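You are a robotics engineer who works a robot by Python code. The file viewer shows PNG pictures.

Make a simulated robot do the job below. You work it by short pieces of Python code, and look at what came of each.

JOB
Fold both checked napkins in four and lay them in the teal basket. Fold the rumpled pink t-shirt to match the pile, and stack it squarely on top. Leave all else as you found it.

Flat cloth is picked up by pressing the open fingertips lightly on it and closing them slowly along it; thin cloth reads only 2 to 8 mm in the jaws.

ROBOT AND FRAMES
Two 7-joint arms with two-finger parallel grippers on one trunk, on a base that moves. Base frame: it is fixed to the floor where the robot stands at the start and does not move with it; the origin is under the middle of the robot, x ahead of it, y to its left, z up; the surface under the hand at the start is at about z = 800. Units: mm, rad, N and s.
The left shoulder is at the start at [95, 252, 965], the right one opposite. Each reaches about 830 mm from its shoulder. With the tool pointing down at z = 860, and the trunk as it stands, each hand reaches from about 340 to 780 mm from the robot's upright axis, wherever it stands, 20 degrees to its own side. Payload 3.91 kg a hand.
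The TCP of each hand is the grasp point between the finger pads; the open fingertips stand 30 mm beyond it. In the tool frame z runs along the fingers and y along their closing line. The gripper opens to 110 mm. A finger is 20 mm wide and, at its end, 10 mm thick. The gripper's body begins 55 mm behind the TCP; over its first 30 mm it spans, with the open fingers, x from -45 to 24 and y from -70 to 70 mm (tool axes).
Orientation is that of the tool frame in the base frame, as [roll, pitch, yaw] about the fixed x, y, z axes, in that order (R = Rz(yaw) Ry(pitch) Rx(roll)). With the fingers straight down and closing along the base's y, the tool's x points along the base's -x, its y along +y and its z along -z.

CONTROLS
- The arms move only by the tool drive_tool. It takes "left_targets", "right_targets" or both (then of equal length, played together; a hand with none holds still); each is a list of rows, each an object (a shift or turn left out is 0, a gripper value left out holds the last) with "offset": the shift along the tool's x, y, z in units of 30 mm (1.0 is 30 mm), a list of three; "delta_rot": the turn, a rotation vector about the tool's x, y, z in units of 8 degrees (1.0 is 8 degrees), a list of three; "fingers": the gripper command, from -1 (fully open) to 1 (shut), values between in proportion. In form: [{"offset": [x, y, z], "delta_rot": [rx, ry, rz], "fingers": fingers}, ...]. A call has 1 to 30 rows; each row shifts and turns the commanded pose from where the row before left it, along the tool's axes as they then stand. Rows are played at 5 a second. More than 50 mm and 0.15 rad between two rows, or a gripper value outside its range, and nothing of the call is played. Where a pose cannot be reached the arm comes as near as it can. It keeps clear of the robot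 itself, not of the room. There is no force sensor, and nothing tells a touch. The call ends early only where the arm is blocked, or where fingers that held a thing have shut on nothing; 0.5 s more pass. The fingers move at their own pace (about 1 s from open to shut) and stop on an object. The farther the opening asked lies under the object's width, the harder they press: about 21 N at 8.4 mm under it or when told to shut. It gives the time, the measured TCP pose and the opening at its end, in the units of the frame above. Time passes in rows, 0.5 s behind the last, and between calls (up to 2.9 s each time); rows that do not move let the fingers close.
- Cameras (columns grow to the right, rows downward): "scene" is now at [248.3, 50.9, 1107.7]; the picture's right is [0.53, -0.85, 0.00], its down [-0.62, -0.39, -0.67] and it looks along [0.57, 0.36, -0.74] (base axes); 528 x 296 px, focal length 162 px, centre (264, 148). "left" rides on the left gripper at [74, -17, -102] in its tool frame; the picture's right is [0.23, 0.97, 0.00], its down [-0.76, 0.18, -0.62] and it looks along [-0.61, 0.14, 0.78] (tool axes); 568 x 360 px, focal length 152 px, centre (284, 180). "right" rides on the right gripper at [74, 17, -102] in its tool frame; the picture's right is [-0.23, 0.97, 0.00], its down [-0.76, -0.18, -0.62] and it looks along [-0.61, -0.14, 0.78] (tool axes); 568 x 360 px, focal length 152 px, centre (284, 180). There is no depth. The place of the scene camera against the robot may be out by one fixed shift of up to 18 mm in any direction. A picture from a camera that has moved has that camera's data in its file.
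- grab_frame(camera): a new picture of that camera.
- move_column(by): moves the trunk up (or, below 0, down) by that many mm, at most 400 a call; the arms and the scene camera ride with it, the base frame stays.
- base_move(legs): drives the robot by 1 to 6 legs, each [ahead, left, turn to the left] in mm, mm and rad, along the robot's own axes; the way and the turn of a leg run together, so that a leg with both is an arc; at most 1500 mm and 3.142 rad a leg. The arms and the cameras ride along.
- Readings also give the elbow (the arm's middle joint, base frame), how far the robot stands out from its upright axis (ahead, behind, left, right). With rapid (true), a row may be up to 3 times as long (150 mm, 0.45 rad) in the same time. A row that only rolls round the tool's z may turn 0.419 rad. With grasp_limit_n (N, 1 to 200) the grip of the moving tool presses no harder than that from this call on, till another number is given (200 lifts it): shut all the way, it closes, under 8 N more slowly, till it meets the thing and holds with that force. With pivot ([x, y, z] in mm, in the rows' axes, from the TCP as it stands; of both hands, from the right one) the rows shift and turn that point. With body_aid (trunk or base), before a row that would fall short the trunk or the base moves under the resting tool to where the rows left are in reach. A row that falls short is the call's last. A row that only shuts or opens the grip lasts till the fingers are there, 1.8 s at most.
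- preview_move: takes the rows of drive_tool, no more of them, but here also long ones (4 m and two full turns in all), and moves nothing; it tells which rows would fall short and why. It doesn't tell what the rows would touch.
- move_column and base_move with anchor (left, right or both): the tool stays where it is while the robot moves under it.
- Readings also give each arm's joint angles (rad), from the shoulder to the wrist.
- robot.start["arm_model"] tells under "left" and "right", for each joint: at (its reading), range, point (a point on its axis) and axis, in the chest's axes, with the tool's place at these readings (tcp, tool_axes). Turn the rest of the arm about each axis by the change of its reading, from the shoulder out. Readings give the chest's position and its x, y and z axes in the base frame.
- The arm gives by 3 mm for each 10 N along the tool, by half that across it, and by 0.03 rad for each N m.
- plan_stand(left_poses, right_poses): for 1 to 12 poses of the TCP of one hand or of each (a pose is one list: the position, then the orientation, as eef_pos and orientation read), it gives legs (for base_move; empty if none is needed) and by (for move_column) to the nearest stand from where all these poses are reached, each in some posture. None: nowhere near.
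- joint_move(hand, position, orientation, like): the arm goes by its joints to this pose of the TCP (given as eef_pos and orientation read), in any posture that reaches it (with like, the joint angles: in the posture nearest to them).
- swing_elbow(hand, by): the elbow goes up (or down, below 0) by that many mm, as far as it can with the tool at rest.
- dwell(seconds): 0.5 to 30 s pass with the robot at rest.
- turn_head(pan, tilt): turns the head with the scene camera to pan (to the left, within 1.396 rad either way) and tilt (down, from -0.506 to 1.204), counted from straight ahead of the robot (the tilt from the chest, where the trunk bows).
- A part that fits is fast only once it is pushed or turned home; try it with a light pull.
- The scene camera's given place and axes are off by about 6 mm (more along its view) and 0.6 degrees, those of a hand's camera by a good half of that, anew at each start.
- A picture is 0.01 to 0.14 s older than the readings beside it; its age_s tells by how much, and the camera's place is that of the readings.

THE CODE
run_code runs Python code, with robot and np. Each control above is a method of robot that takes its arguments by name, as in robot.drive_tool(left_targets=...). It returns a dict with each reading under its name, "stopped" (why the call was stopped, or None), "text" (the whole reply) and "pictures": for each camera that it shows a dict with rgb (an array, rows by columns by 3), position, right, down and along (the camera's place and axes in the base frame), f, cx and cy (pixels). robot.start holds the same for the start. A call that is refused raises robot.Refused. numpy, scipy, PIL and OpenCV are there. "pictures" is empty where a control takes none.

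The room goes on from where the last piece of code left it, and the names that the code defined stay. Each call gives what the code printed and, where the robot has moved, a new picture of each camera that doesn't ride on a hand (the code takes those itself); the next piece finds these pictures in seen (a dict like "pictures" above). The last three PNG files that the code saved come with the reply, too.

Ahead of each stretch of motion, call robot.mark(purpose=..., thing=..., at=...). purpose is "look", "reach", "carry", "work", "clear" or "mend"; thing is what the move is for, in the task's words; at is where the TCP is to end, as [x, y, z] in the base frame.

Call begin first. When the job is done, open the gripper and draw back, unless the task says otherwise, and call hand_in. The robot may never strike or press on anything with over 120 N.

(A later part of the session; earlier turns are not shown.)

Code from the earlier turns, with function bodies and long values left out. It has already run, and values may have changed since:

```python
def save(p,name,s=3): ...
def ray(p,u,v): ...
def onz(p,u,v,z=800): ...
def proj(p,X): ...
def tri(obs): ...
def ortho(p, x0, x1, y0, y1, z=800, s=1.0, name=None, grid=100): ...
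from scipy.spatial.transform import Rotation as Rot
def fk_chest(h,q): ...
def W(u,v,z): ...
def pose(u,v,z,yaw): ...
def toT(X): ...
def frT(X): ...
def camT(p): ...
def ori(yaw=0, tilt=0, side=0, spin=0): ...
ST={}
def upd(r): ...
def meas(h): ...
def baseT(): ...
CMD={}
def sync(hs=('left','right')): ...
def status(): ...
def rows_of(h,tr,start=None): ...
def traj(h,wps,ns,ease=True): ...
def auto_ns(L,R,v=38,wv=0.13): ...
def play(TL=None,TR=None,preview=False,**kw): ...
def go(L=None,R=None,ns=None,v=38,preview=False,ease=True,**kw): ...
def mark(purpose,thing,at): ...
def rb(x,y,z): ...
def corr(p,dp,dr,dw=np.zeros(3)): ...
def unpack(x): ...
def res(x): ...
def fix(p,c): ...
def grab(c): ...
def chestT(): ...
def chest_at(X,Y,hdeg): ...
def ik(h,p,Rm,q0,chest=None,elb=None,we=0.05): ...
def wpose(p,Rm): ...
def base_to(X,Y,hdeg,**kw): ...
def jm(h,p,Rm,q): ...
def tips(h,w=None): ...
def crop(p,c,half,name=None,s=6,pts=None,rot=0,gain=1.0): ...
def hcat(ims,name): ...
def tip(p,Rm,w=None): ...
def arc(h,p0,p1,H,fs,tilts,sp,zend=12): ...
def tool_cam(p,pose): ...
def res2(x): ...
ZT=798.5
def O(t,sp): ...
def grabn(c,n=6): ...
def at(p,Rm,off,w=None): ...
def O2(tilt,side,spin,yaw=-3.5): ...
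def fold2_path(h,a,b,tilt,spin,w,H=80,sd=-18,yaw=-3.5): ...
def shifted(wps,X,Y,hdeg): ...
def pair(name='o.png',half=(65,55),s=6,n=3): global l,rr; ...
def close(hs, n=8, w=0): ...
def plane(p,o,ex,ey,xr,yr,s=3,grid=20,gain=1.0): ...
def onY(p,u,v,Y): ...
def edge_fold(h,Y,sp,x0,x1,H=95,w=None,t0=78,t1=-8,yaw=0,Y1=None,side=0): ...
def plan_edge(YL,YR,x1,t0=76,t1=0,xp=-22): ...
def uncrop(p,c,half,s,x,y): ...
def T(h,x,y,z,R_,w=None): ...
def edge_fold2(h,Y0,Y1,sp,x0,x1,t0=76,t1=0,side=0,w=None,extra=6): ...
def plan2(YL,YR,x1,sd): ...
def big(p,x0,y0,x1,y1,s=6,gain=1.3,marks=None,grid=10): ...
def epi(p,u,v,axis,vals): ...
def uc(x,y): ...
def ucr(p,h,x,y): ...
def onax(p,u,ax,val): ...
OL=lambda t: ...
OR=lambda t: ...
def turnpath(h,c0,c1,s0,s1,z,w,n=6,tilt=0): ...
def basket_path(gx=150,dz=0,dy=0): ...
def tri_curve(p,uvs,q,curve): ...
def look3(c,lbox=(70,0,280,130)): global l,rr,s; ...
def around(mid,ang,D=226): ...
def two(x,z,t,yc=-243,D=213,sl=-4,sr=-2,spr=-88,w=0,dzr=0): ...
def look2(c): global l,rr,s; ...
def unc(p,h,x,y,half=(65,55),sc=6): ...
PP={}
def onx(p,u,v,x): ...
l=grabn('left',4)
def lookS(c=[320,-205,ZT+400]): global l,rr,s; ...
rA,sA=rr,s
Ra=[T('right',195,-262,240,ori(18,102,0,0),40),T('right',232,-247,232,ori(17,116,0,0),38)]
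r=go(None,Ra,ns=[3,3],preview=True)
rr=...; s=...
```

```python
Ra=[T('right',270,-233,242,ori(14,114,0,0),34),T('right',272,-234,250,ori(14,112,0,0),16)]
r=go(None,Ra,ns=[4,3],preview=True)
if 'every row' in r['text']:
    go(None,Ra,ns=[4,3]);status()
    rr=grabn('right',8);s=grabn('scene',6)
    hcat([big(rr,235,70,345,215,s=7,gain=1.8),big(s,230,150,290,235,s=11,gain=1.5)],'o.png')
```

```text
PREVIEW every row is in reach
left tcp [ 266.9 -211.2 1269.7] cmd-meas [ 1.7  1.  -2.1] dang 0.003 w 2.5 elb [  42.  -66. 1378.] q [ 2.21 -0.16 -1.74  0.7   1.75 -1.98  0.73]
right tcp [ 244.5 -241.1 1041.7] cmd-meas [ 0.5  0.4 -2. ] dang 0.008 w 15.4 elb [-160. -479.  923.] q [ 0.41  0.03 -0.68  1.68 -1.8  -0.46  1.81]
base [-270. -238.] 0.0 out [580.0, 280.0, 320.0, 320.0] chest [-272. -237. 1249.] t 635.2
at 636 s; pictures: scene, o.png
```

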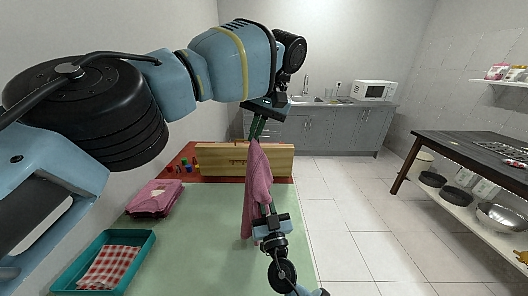

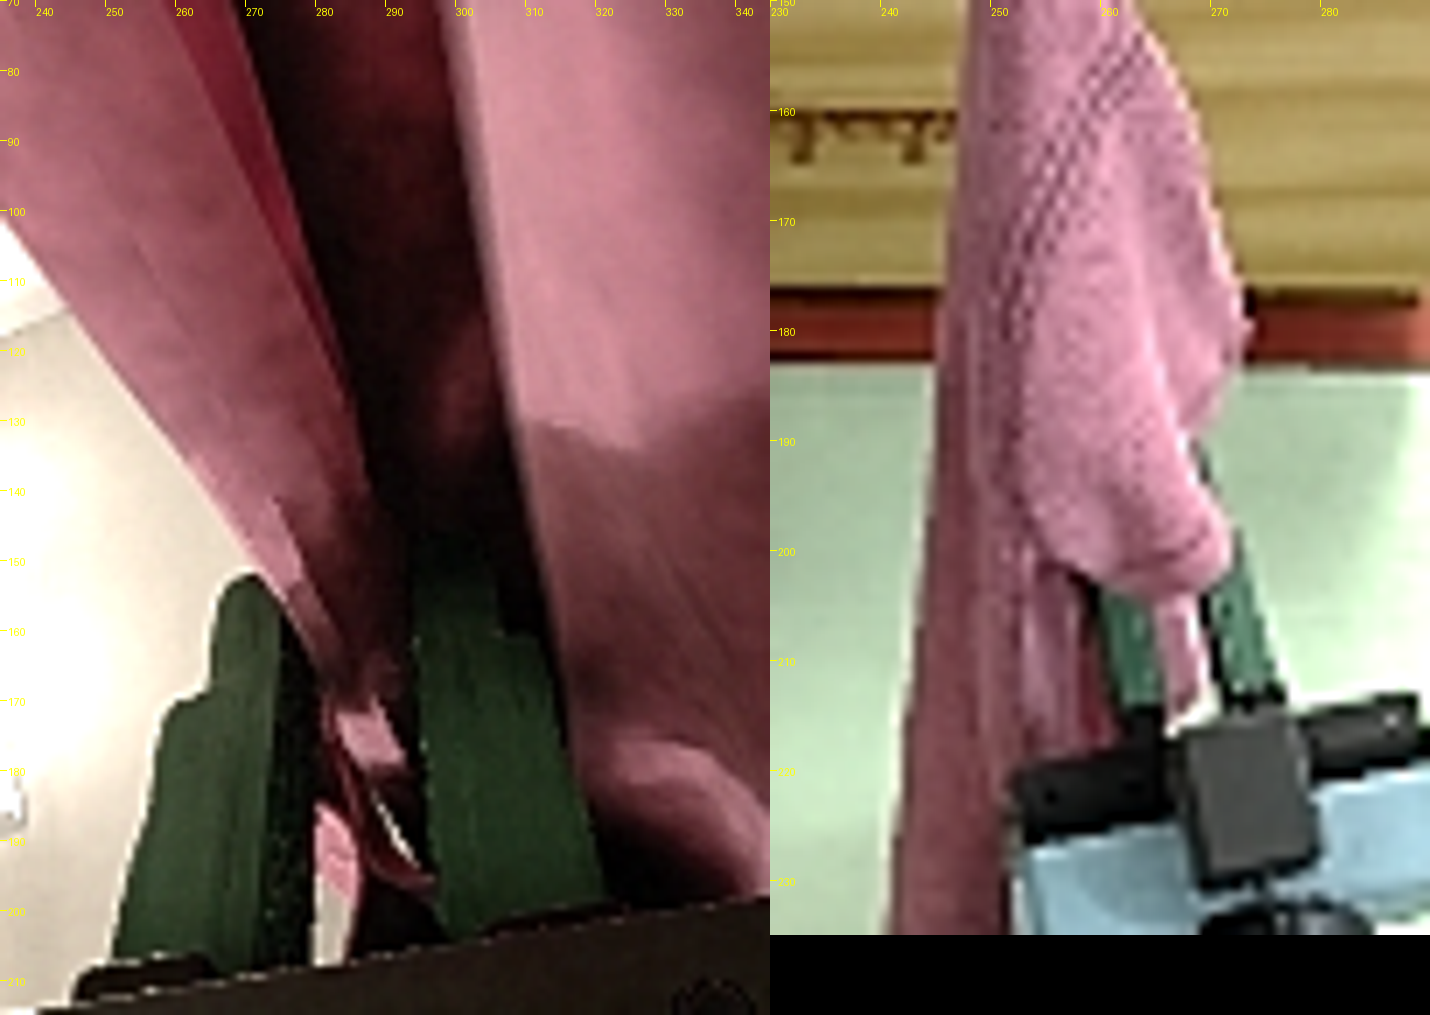

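```python
Ra=[T('right',274,-232,290,ori(13,106,0,0),14),T('right',277,-230,325,ori(12,102,0,0),14)]
r=go(None,Ra,ns=[4,4],preview=True)
if 'every row' in r['text']:
    go(None,Ra,ns=[4,4]);status()
    rr=grabn('right',10);s=grabn('scene',6);l=grabn('left',4)
    hcat([big(rr,235,60,345,215,s=6,gain=2.2),big(s,230,130,290,215,s=11,gain=1.5)],'o.png');save(l,'l.png',2)
```

```text
PREVIEW every row is in reach
left tcp [ 267.  -211.1 1269.9] cmd-meas [ 1.6  1.  -2.3] dang 0.003 w 2.5 elb [  42.  -66. 1378.] q [ 2.21 -0.16 -1.74  0.7   1.75 -1.98  0.73]
right tcp [ 247.5 -236.6 1122. ] cmd-meas [ 0.8  0.5 -2.3] dang 0.005 w 14.3 elb [-136. -456.  933.] q [ 0.48 -0.04 -0.66  1.92 -0.86 -0.62  0.81]
base [-270. -238.] 0.0 out [580.0, 280.0, 320.0, 320.0] chest [-272. -237. 1249.] t 638.0
at 640 s; pictures: scene, o.png, l.png
```

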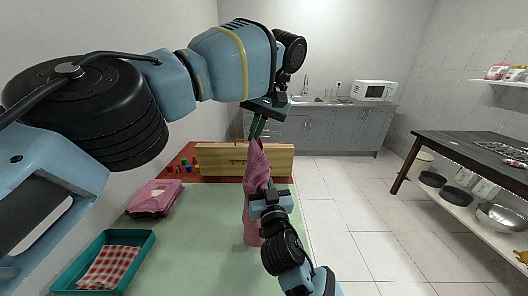

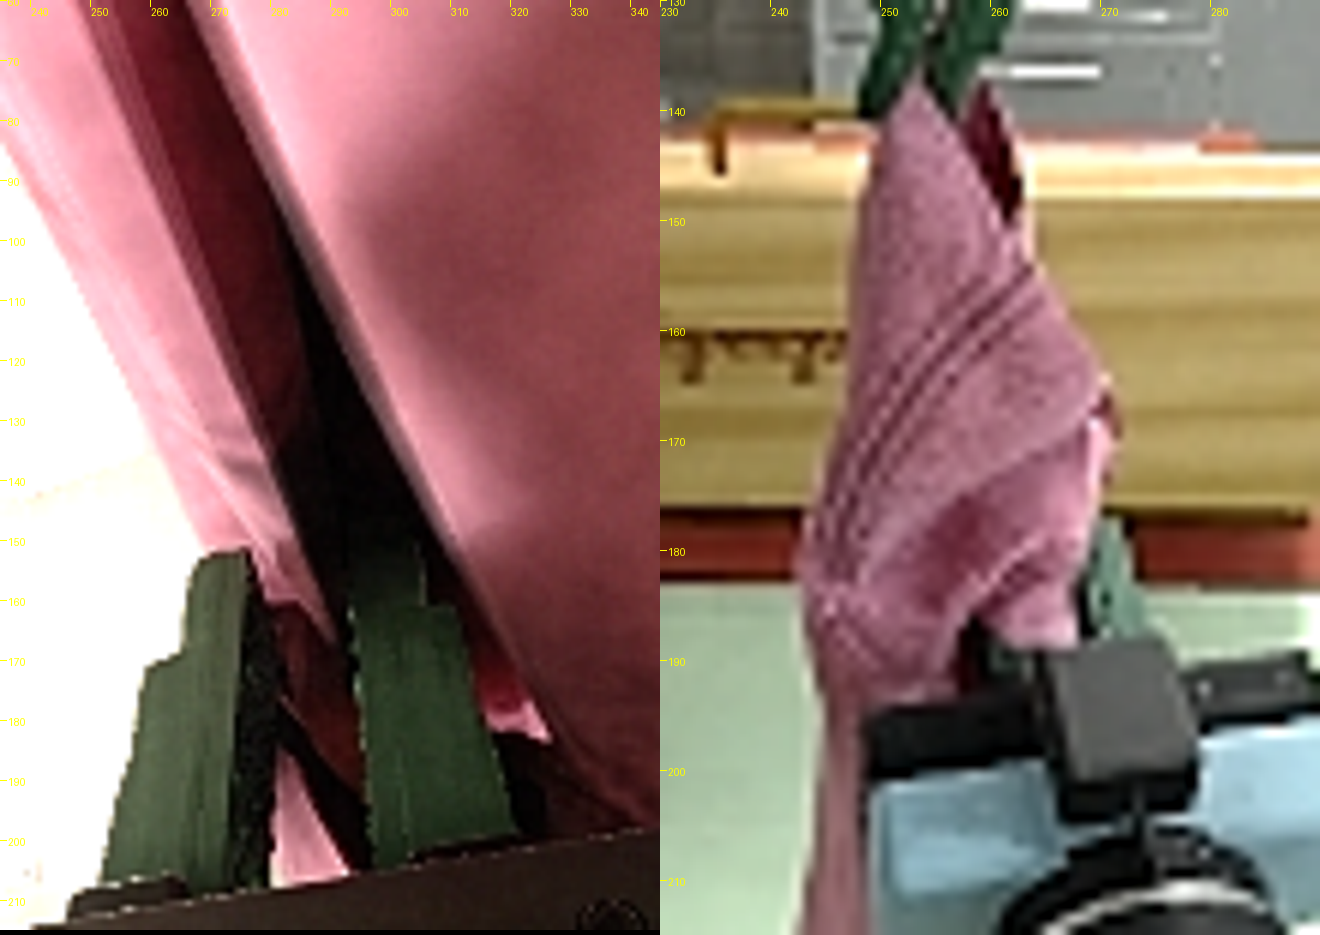

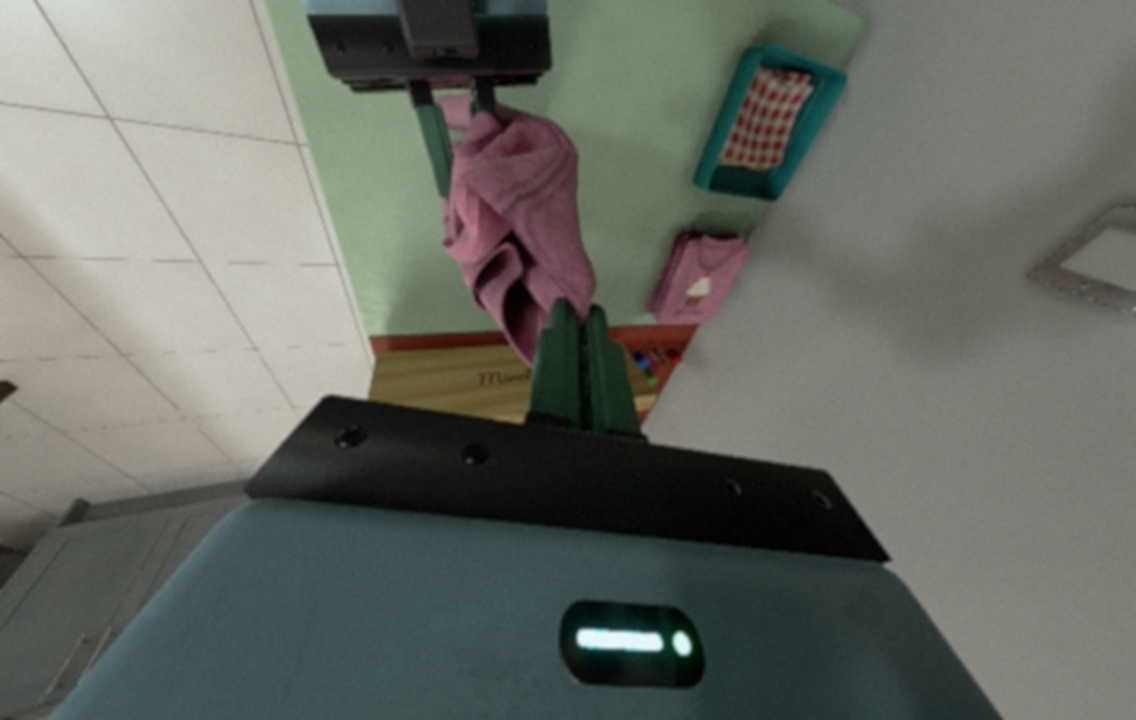

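```python
Ra=[T('right',276,-233,285,ori(13,110,0,0),16),T('right',274,-235,262,ori(14,116,0,0),18)]
go(None,Ra,ns=[3,3]);status()
rr=grabn('right',10);s=grabn('scene',6);l=grabn('left',4)
hcat([big(rr,235,60,345,215,s=6,gain=2.0),big(s,230,140,290,225,s=11,gain=1.5)],'o.png');save(l,'l.png',2)
```

```text
left tcp [ 266.7 -211.  1270. ] cmd-meas [ 1.9  0.9 -2.4] dang 0.003 w 2.5 elb [  42.  -66. 1378.] q [ 2.21 -0.16 -1.74  0.7   1.75 -1.98  0.73]
right tcp [ 247.  -242.2 1052.8] cmd-meas [ 0.9  0.7 -3.1] dang 0.006 w 17.3 elb [-146. -487.  928.] q [ 0.45  0.06 -0.72  1.65 -1.89 -0.53  1.92]
base [-270. -238.] 0.0 out [580.0, 280.0, 320.0, 320.0] chest [-272. -237. 1249.] t 641.3
at 643 s; pictures: scene, o.png, l.png
```

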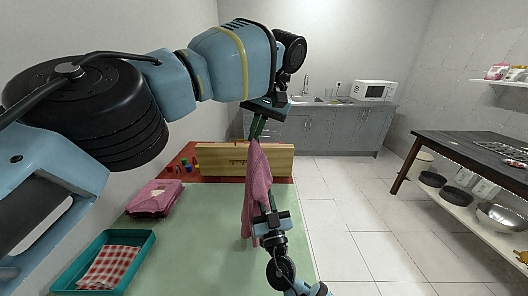

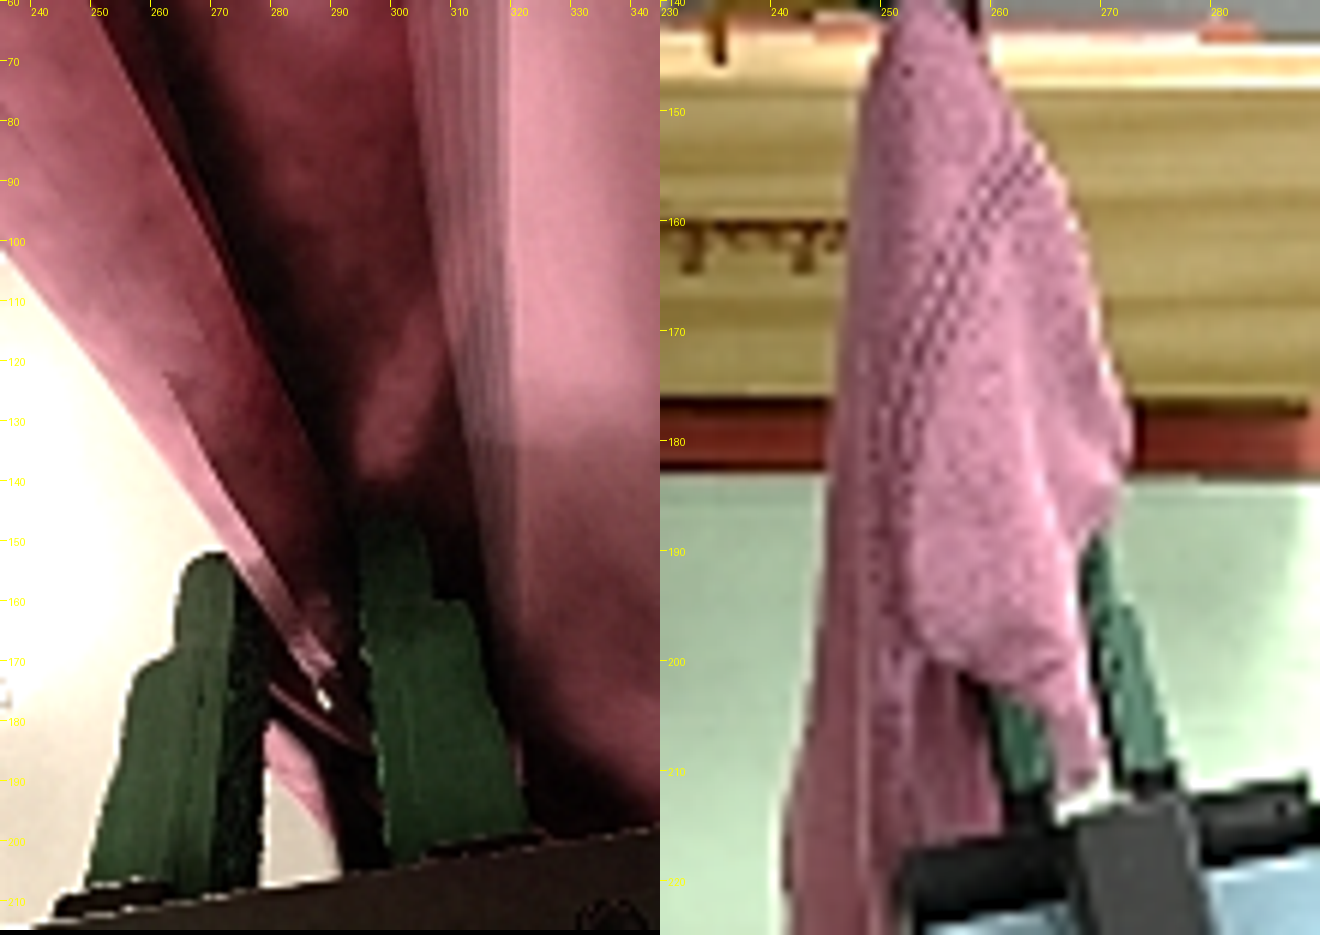

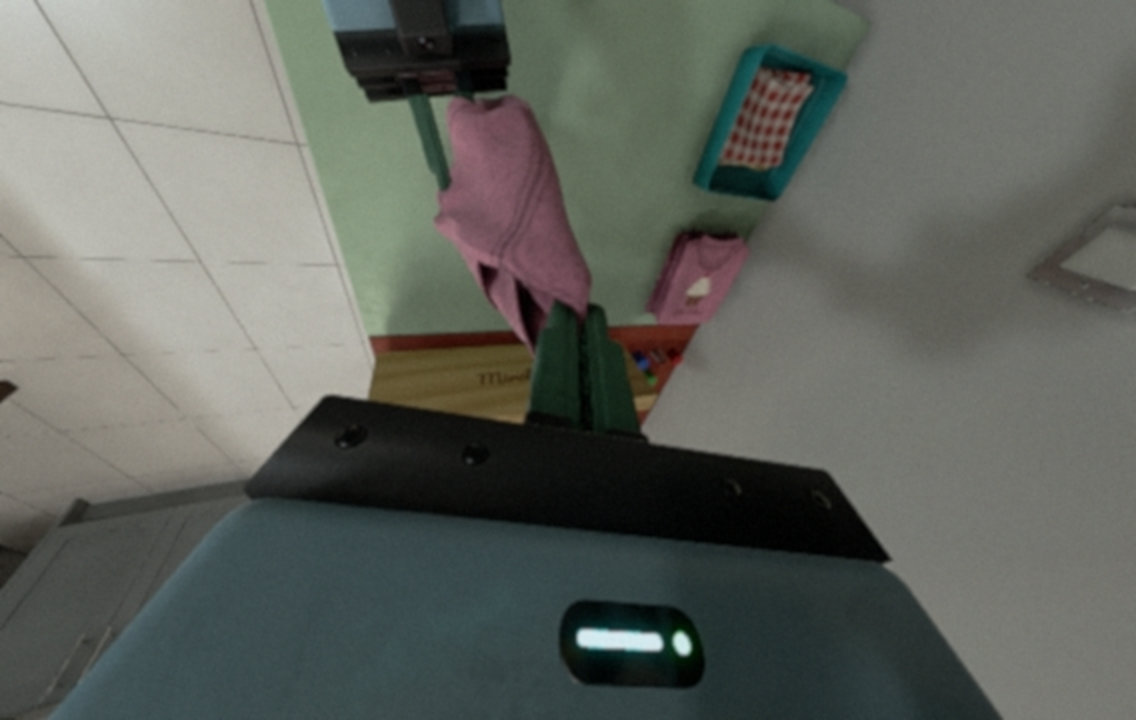

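```python
status()
import inspect
```

```text
left tcp [ 266.7 -211.  1270. ] cmd-meas [ 1.9  0.9 -2.4] dang 0.003 w 2.5 elb [  42.  -66. 1378.] q [ 2.21 -0.16 -1.74  0.7   1.75 -1.98  0.73]
right tcp [ 247.  -242.2 1052.8] cmd-meas [ 0.9  0.7 -3.1] dang 0.006 w 17.3 elb [-146. -487.  928.] q [ 0.45  0.06 -0.72  1.65 -1.89 -0.53  1.92]
base [-270. -238.] 0.0 out [580.0, 280.0, 320.0, 320.0] chest [-272. -237. 1249.] t 641.3
at 643 s; pictures: none, as the robot has not moved
```

```python
l=grabn('left',3);rr=grabn('right',3);s=grabn('scene',3)
save(s,'s.png',3);save(rr,'r.png',2);save(l,'l.png',2)
```

```text
at 643 s; pictures: s.png, r.png, l.png
```

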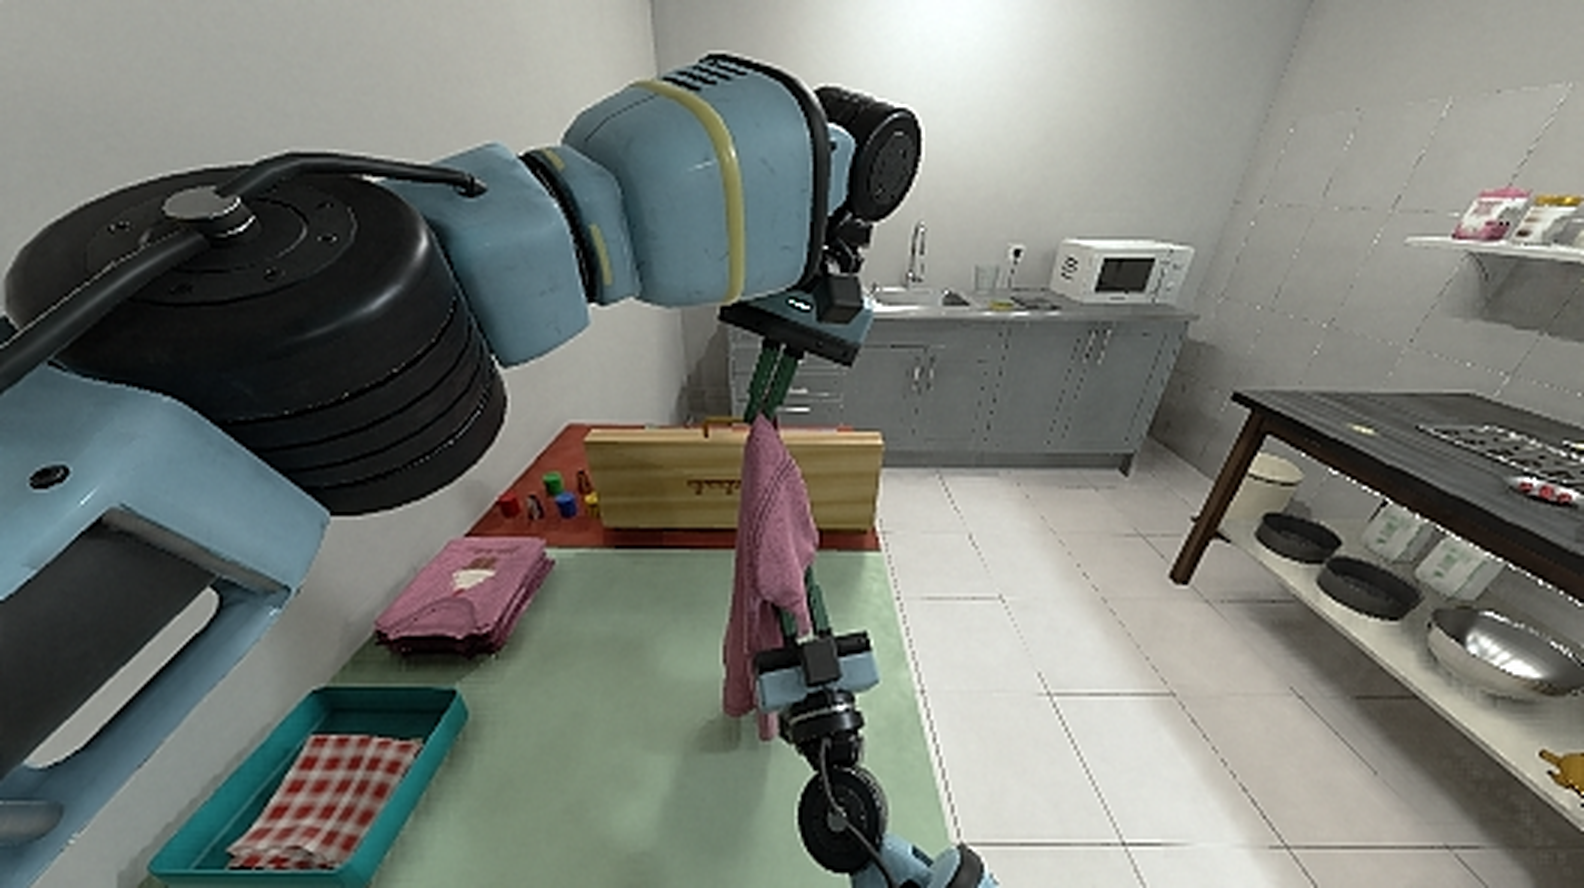

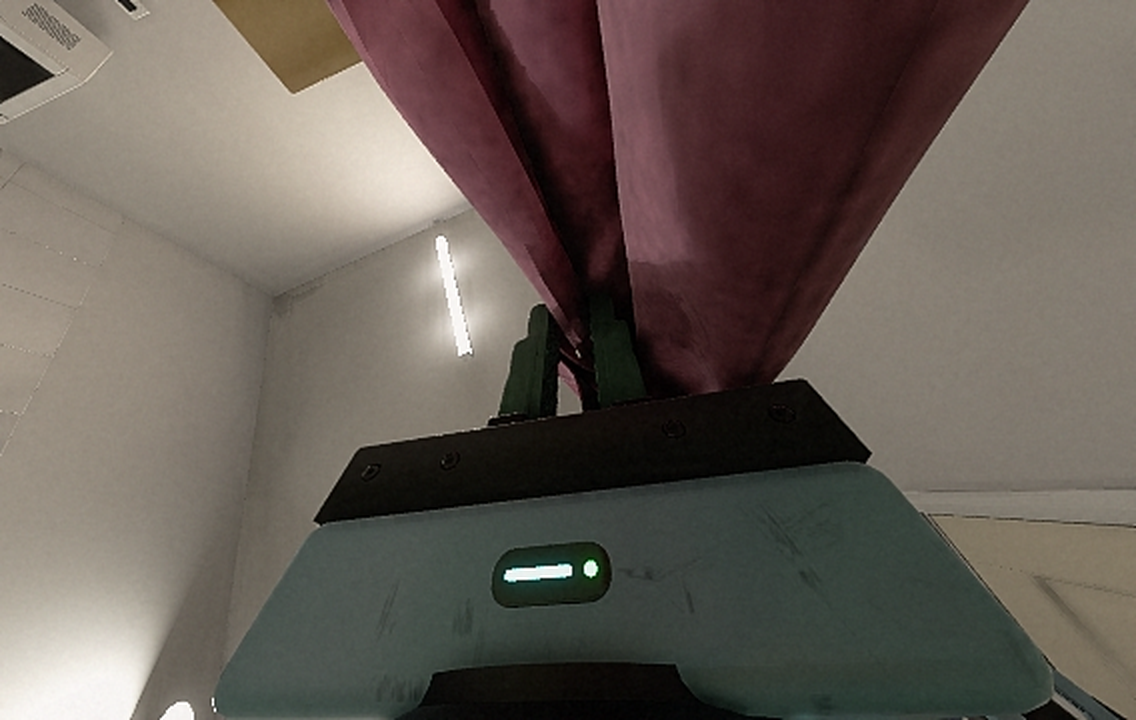

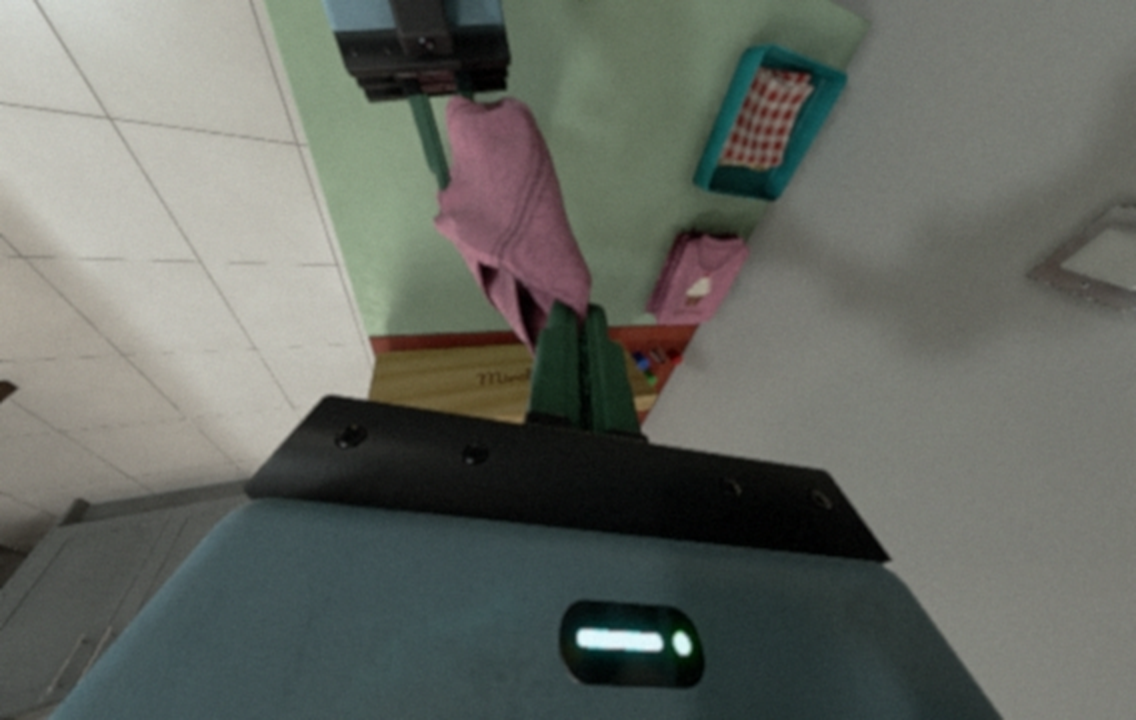

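```python
mark('reach','t-shirt, second shoulder',[248,-241,1038])
r=go(None,[T('right',274,-235,248,ori(14,116,0,0),18)],ns=[4])
look3([274,-235,ZT+260])
```

```text
at 644 s; pictures: scene, o.png, l.png
```

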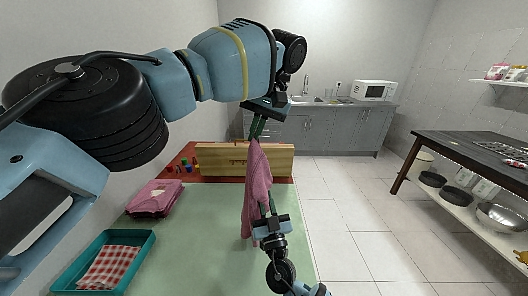

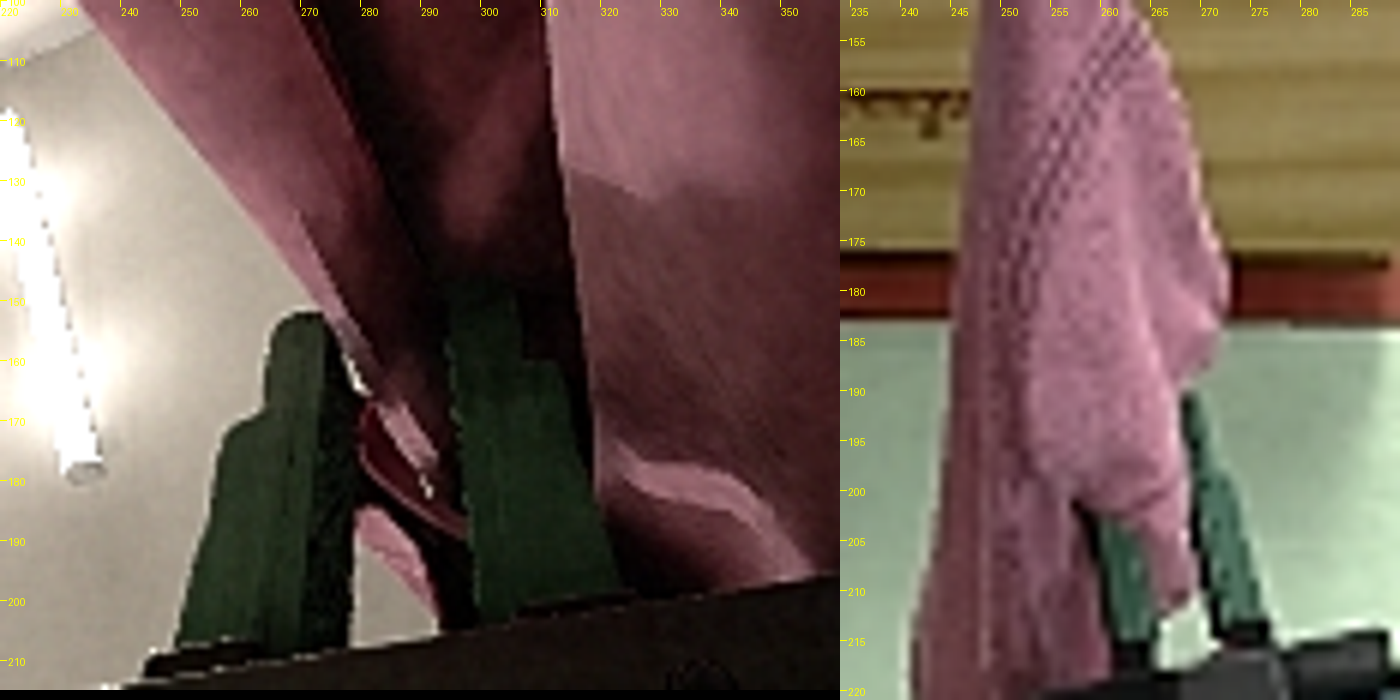

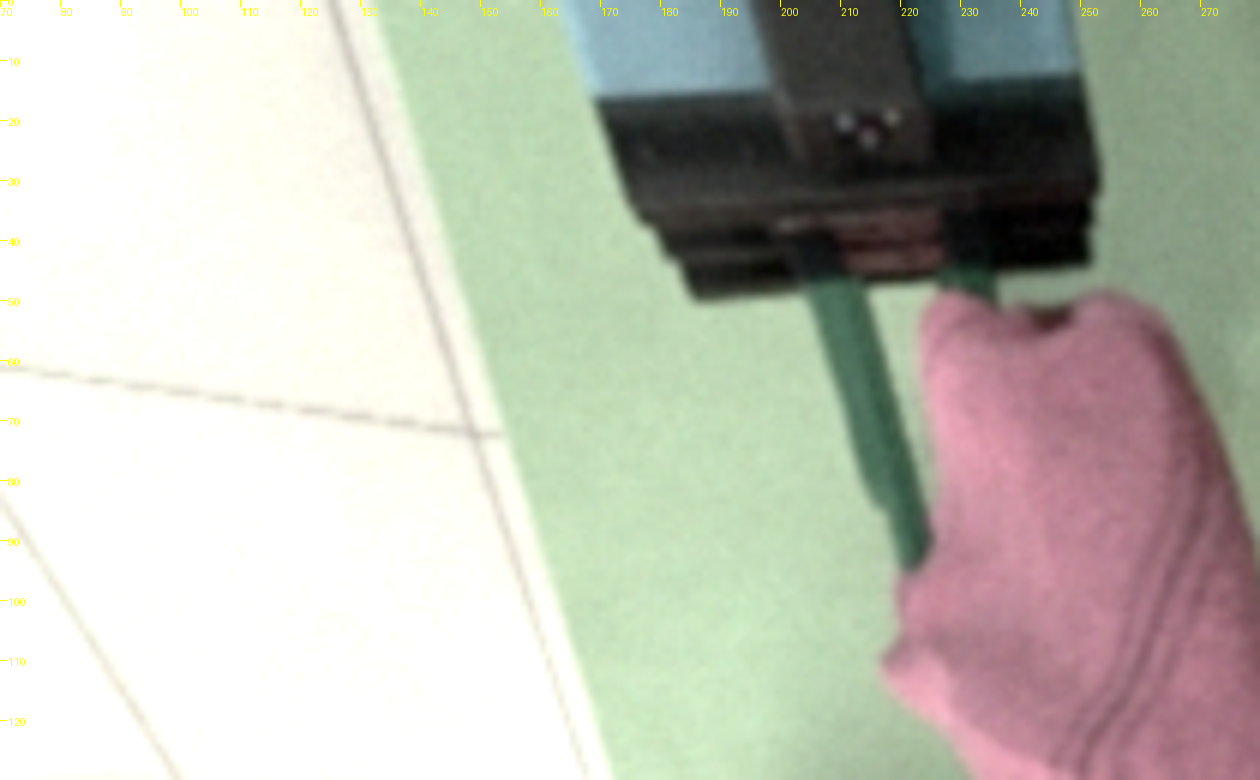

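```python
pm,Rm_=meas('right')[:2]
print(pm,Rm_)
```

```text
[ 247.08660736 -242.17649359 1038.4       ] [[ 0.43051075 -0.23807394  0.87062121]
 [ 0.1038925   0.97124542  0.21421645]
 [-0.89658622 -0.00177147  0.44286569]]
at 644 s; pictures: none, as the robot has not moved
```

```python
for obs in ([(s,268,211),(l,226,50)],[(s,266,212),(l,226,52)],[(s,268,211),(rr,293,208)],[(l,226,50),(rr,293,208)]):
    X,e=tri(obs);print(X.round(1),(Rm_.T@(X-pm)).round(1),e)
mk=[(pm+Rm_@[x,y,z],f'{x},{y},{z}') for x in(-10,10) for y in(-9,9) for z in(30,0,-30)]
hcat([big(rr,250,130,340,220,s=9,gain=2.0,marks=mk),big(s,250,180,285,225,s=18,gain=1.3,marks=mk,grid=5)],'o.png')
```

```text
[ 207.6 -247.6 1043.5] [-22.1   4.1 -33.3] [array([-1.7, -0.2]), array([-3.6, -1.3])]
[ 211.  -244.5 1034.5] [-12.3   6.3 -33.6] [array([-0.7, -0.1]), array([-1.5, -0.5])]
[ 216.3 -250.6 1032.5] [ -8.8  -0.9 -31.2] [array([-0.8, -0.1]), array([-2.8,  1.4])]
[ 210.4 -244.1 1011.6] [  8.    6.9 -44.3] [array([-2.1, -0.4]), array([ 5.1, -1.9])]
at 644 s; pictures: o.png
```

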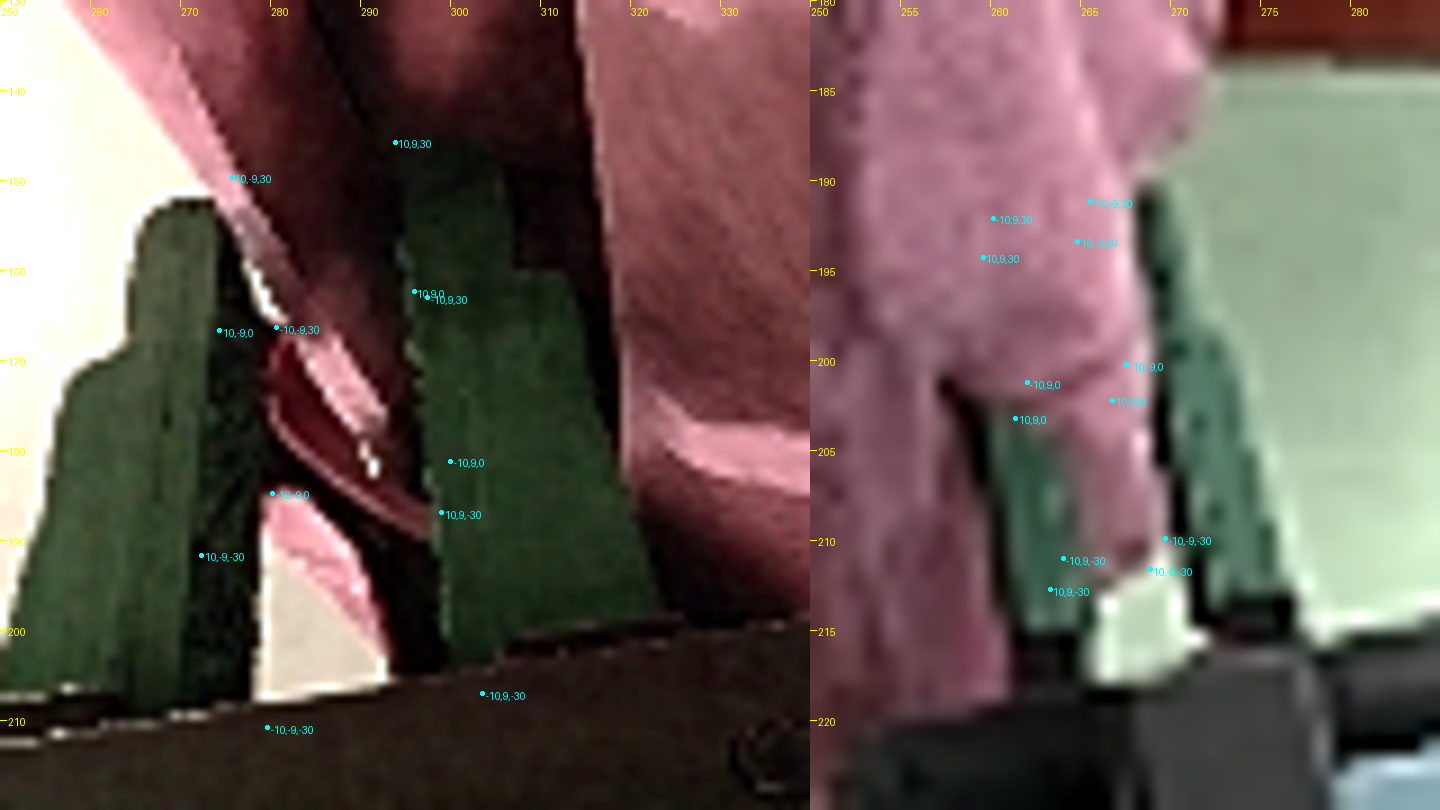

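```python
r=go(None,[T('right',279,-234,238,ori(14,116,0,0),18)],ns=[3])
rr=grabn('right',3);s=grabn('scene',3)
hcat([big(rr,250,130,340,220,s=9,gain=2.0),big(s,250,180,285,225,s=18,gain=1.3,grid=5)],'o.png')
```

```text
at 646 s; pictures: scene, o.png
```

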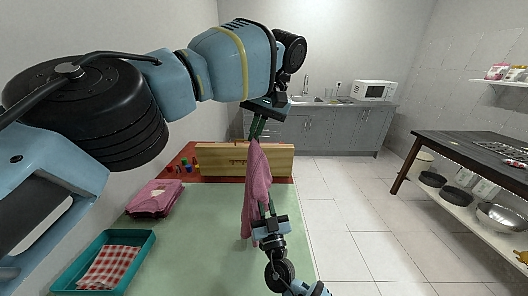

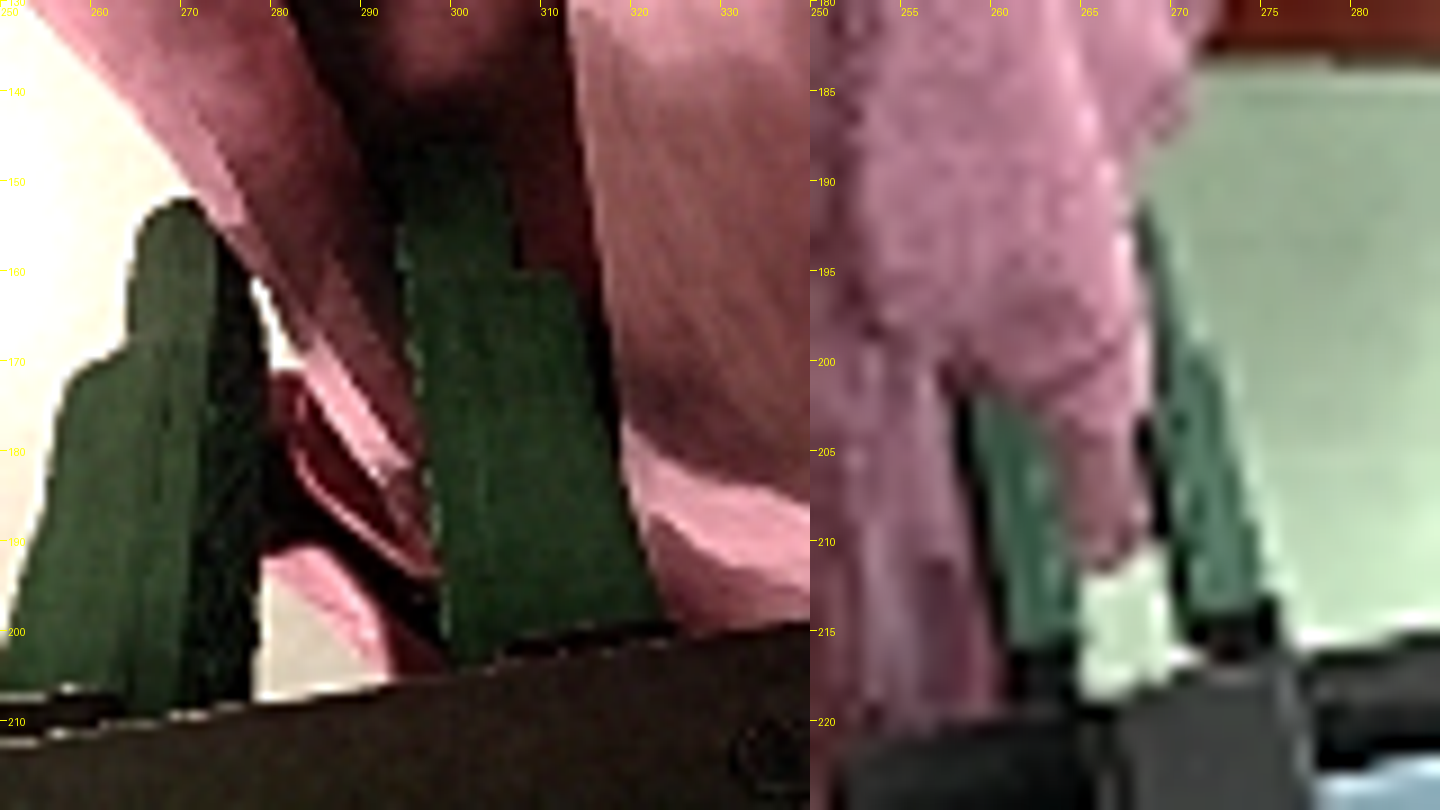

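```python
close(['right'],6)
status()
look3([274,-235,ZT+260])
```

```text
left tcp [ 266.9 -211.2 1269.9] cmd-meas [ 1.7  1.  -2.3] dang 0.003 w 2.5 elb [  42.  -66. 1378.] q [ 2.21 -0.16 -1.74  0.7   1.75 -1.98  0.73]
right tcp [ 252.7 -240.7 1028.3] cmd-meas [ 0.1  0.1 -2.9] dang 0.006 w 2.5 elb [-136. -493.  931.] q [ 0.48  0.08 -0.78  1.56 -1.94 -0.61  2.03]
base [-270. -238.] 0.0 out [580.0, 280.0, 320.0, 330.0] chest [-272. -237. 1249.] t 648.4
at 649 s; pictures: scene, o.png, l.png
```

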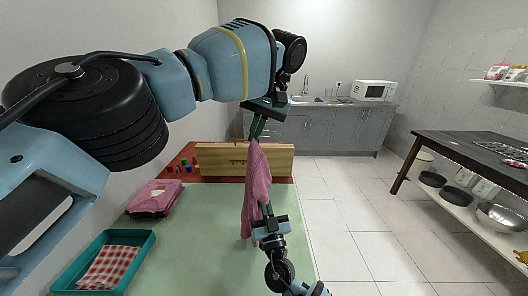

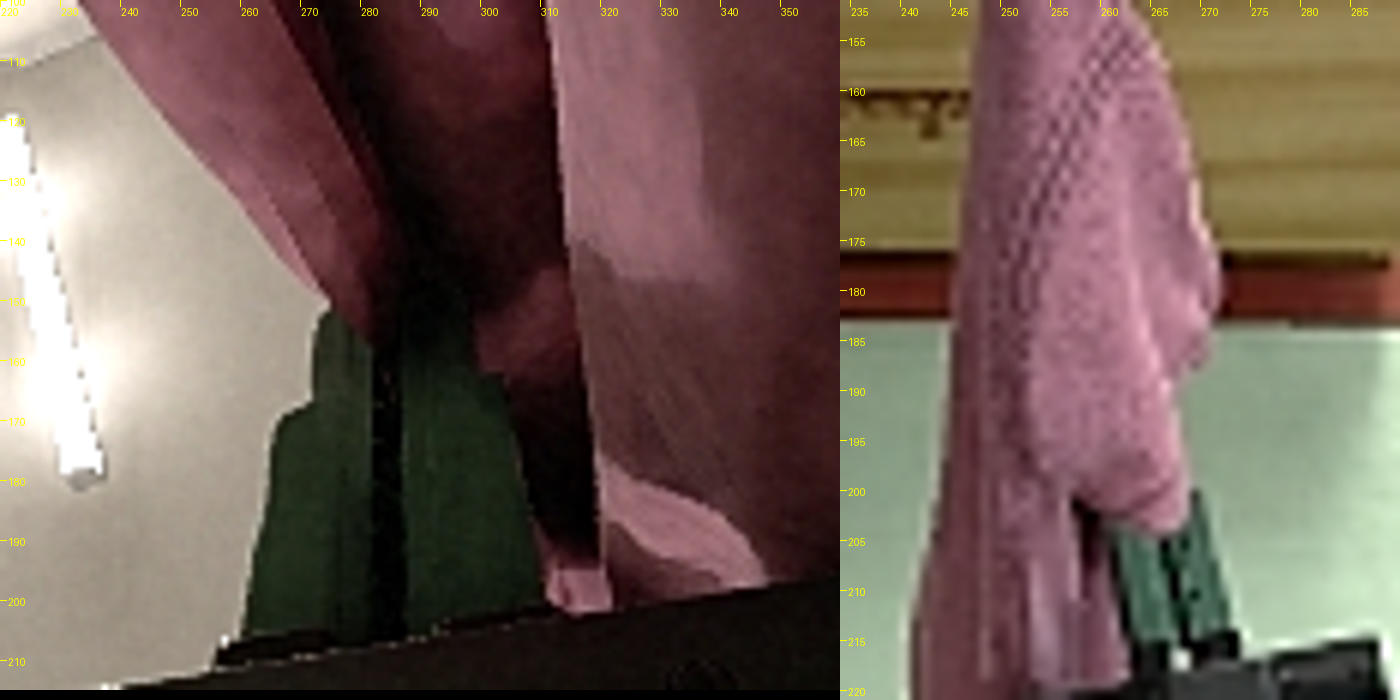

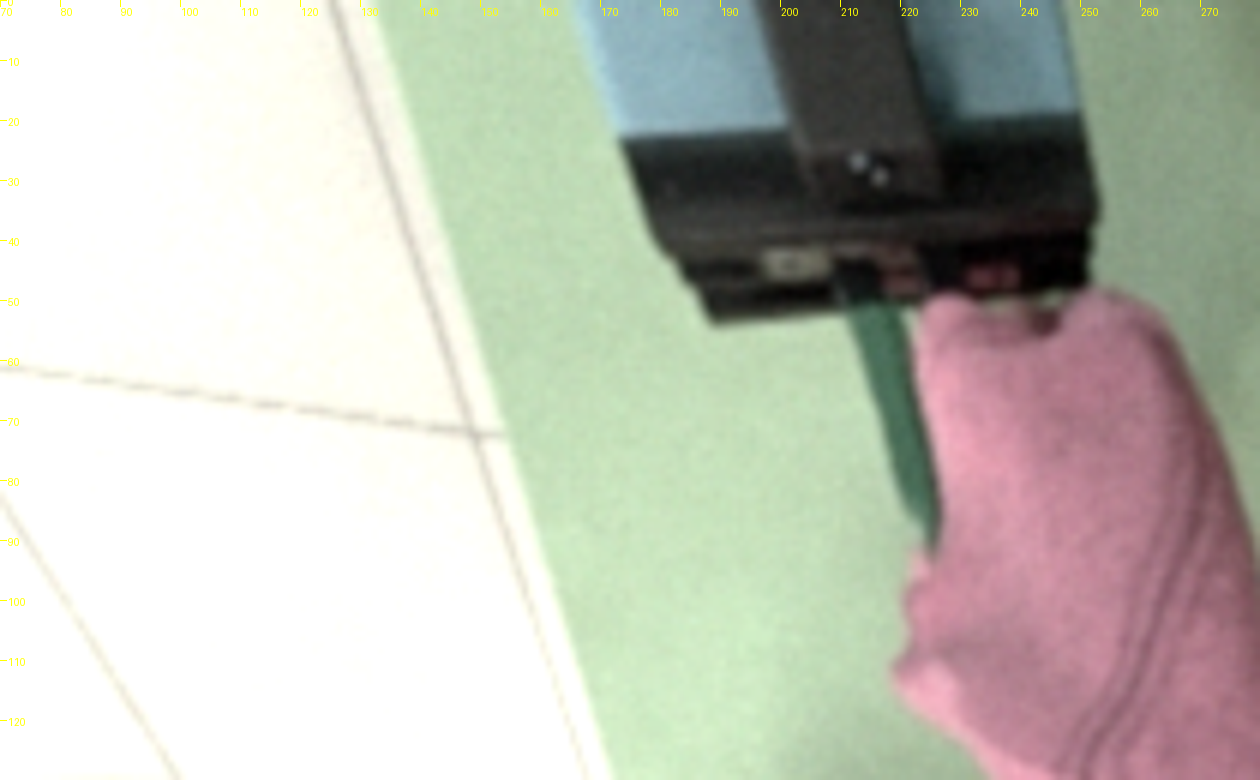

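```python
from scipy.spatial.transform import Slerp
def mixR(A,B,t): return Slerp([0,1],Rot.from_matrix([A,B]))(t).as_matrix()
RL0=CMD['left'][1];RR0=CMD['right'][1]
RL1=ori(0,35,0,-90);RR1=ori(0,35,20,90)
print(np.degrees(Rot.from_matrix(RR0.T@RR1).magnitude()),np.degrees(Rot.from_matrix(RL0.T@RL1).magnitude()))
Lw=[T('left',283,-170,448,mixR(RL0,RL1,.45),0),T('left',300,-130,455,RL1,0)]
Rw=[T('right',283,-300,300,mixR(RR0,RR1,.4),0),T('right',300,-328,435,RR1,0)]
r=go(Lw,Rw,ns=[12,14],preview=True);print(r['text'][:600])
for h,W_ in(('left',Lw),('right',Rw)):
    q=np.array(ST[h+'_joints']) if h+'_joints' in ST else None
    print([k for k in ST if k.startswith(h)]);break
```

```text
100.34796522768286 87.53424585539294
PREVIEW every row is in reach
every row is in reach
['left_eef_pos', 'left_orientation', 'left_grip_width', 'left_joint angles', 'left_elbow', "left joints allow a turn about the tool's z of"]
at 649 s; pictures: scene
```

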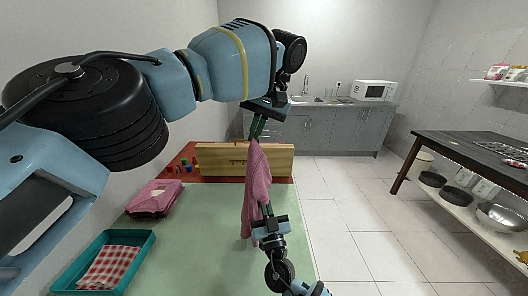

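```python
mark('work','t-shirt, spread by the shoulders',[285,-335,1260])
r=go(Lw,Rw,ns=[12,14]);status()
l=grabn('left',3);rr=grabn('right',3);s=grabn('scene',4)
crop(s,[300,-230,ZT+280],(80,90),'s.png',s=6,gain=1.2);save(rr,'r.png',2);save(l,'l.png',2)
```

```text
left tcp [ 280.8 -131.3 1279.2] cmd-meas [ 2.   1.3 -2.2] dang 0.008 w 2.5 elb [  21.  136. 1392.] q [ 2.27  0.46 -1.69  1.61  1.47 -1.4  -0.4 ]
right tcp [ 282.3 -339.  1262. ] cmd-meas [ 1.6  0.7 -3. ] dang 0.003 w 2.5 elb [  29. -656. 1312.] q [ 1.98  0.61 -1.37  1.7   1.42 -1.28 -0.55]
base [-270. -238.] 0.0 out [580.0, 280.0, 440.0, 490.0] chest [-272. -237. 1249.] t 654.4
at 655 s; pictures: scene, s.png, r.png, l.png
```

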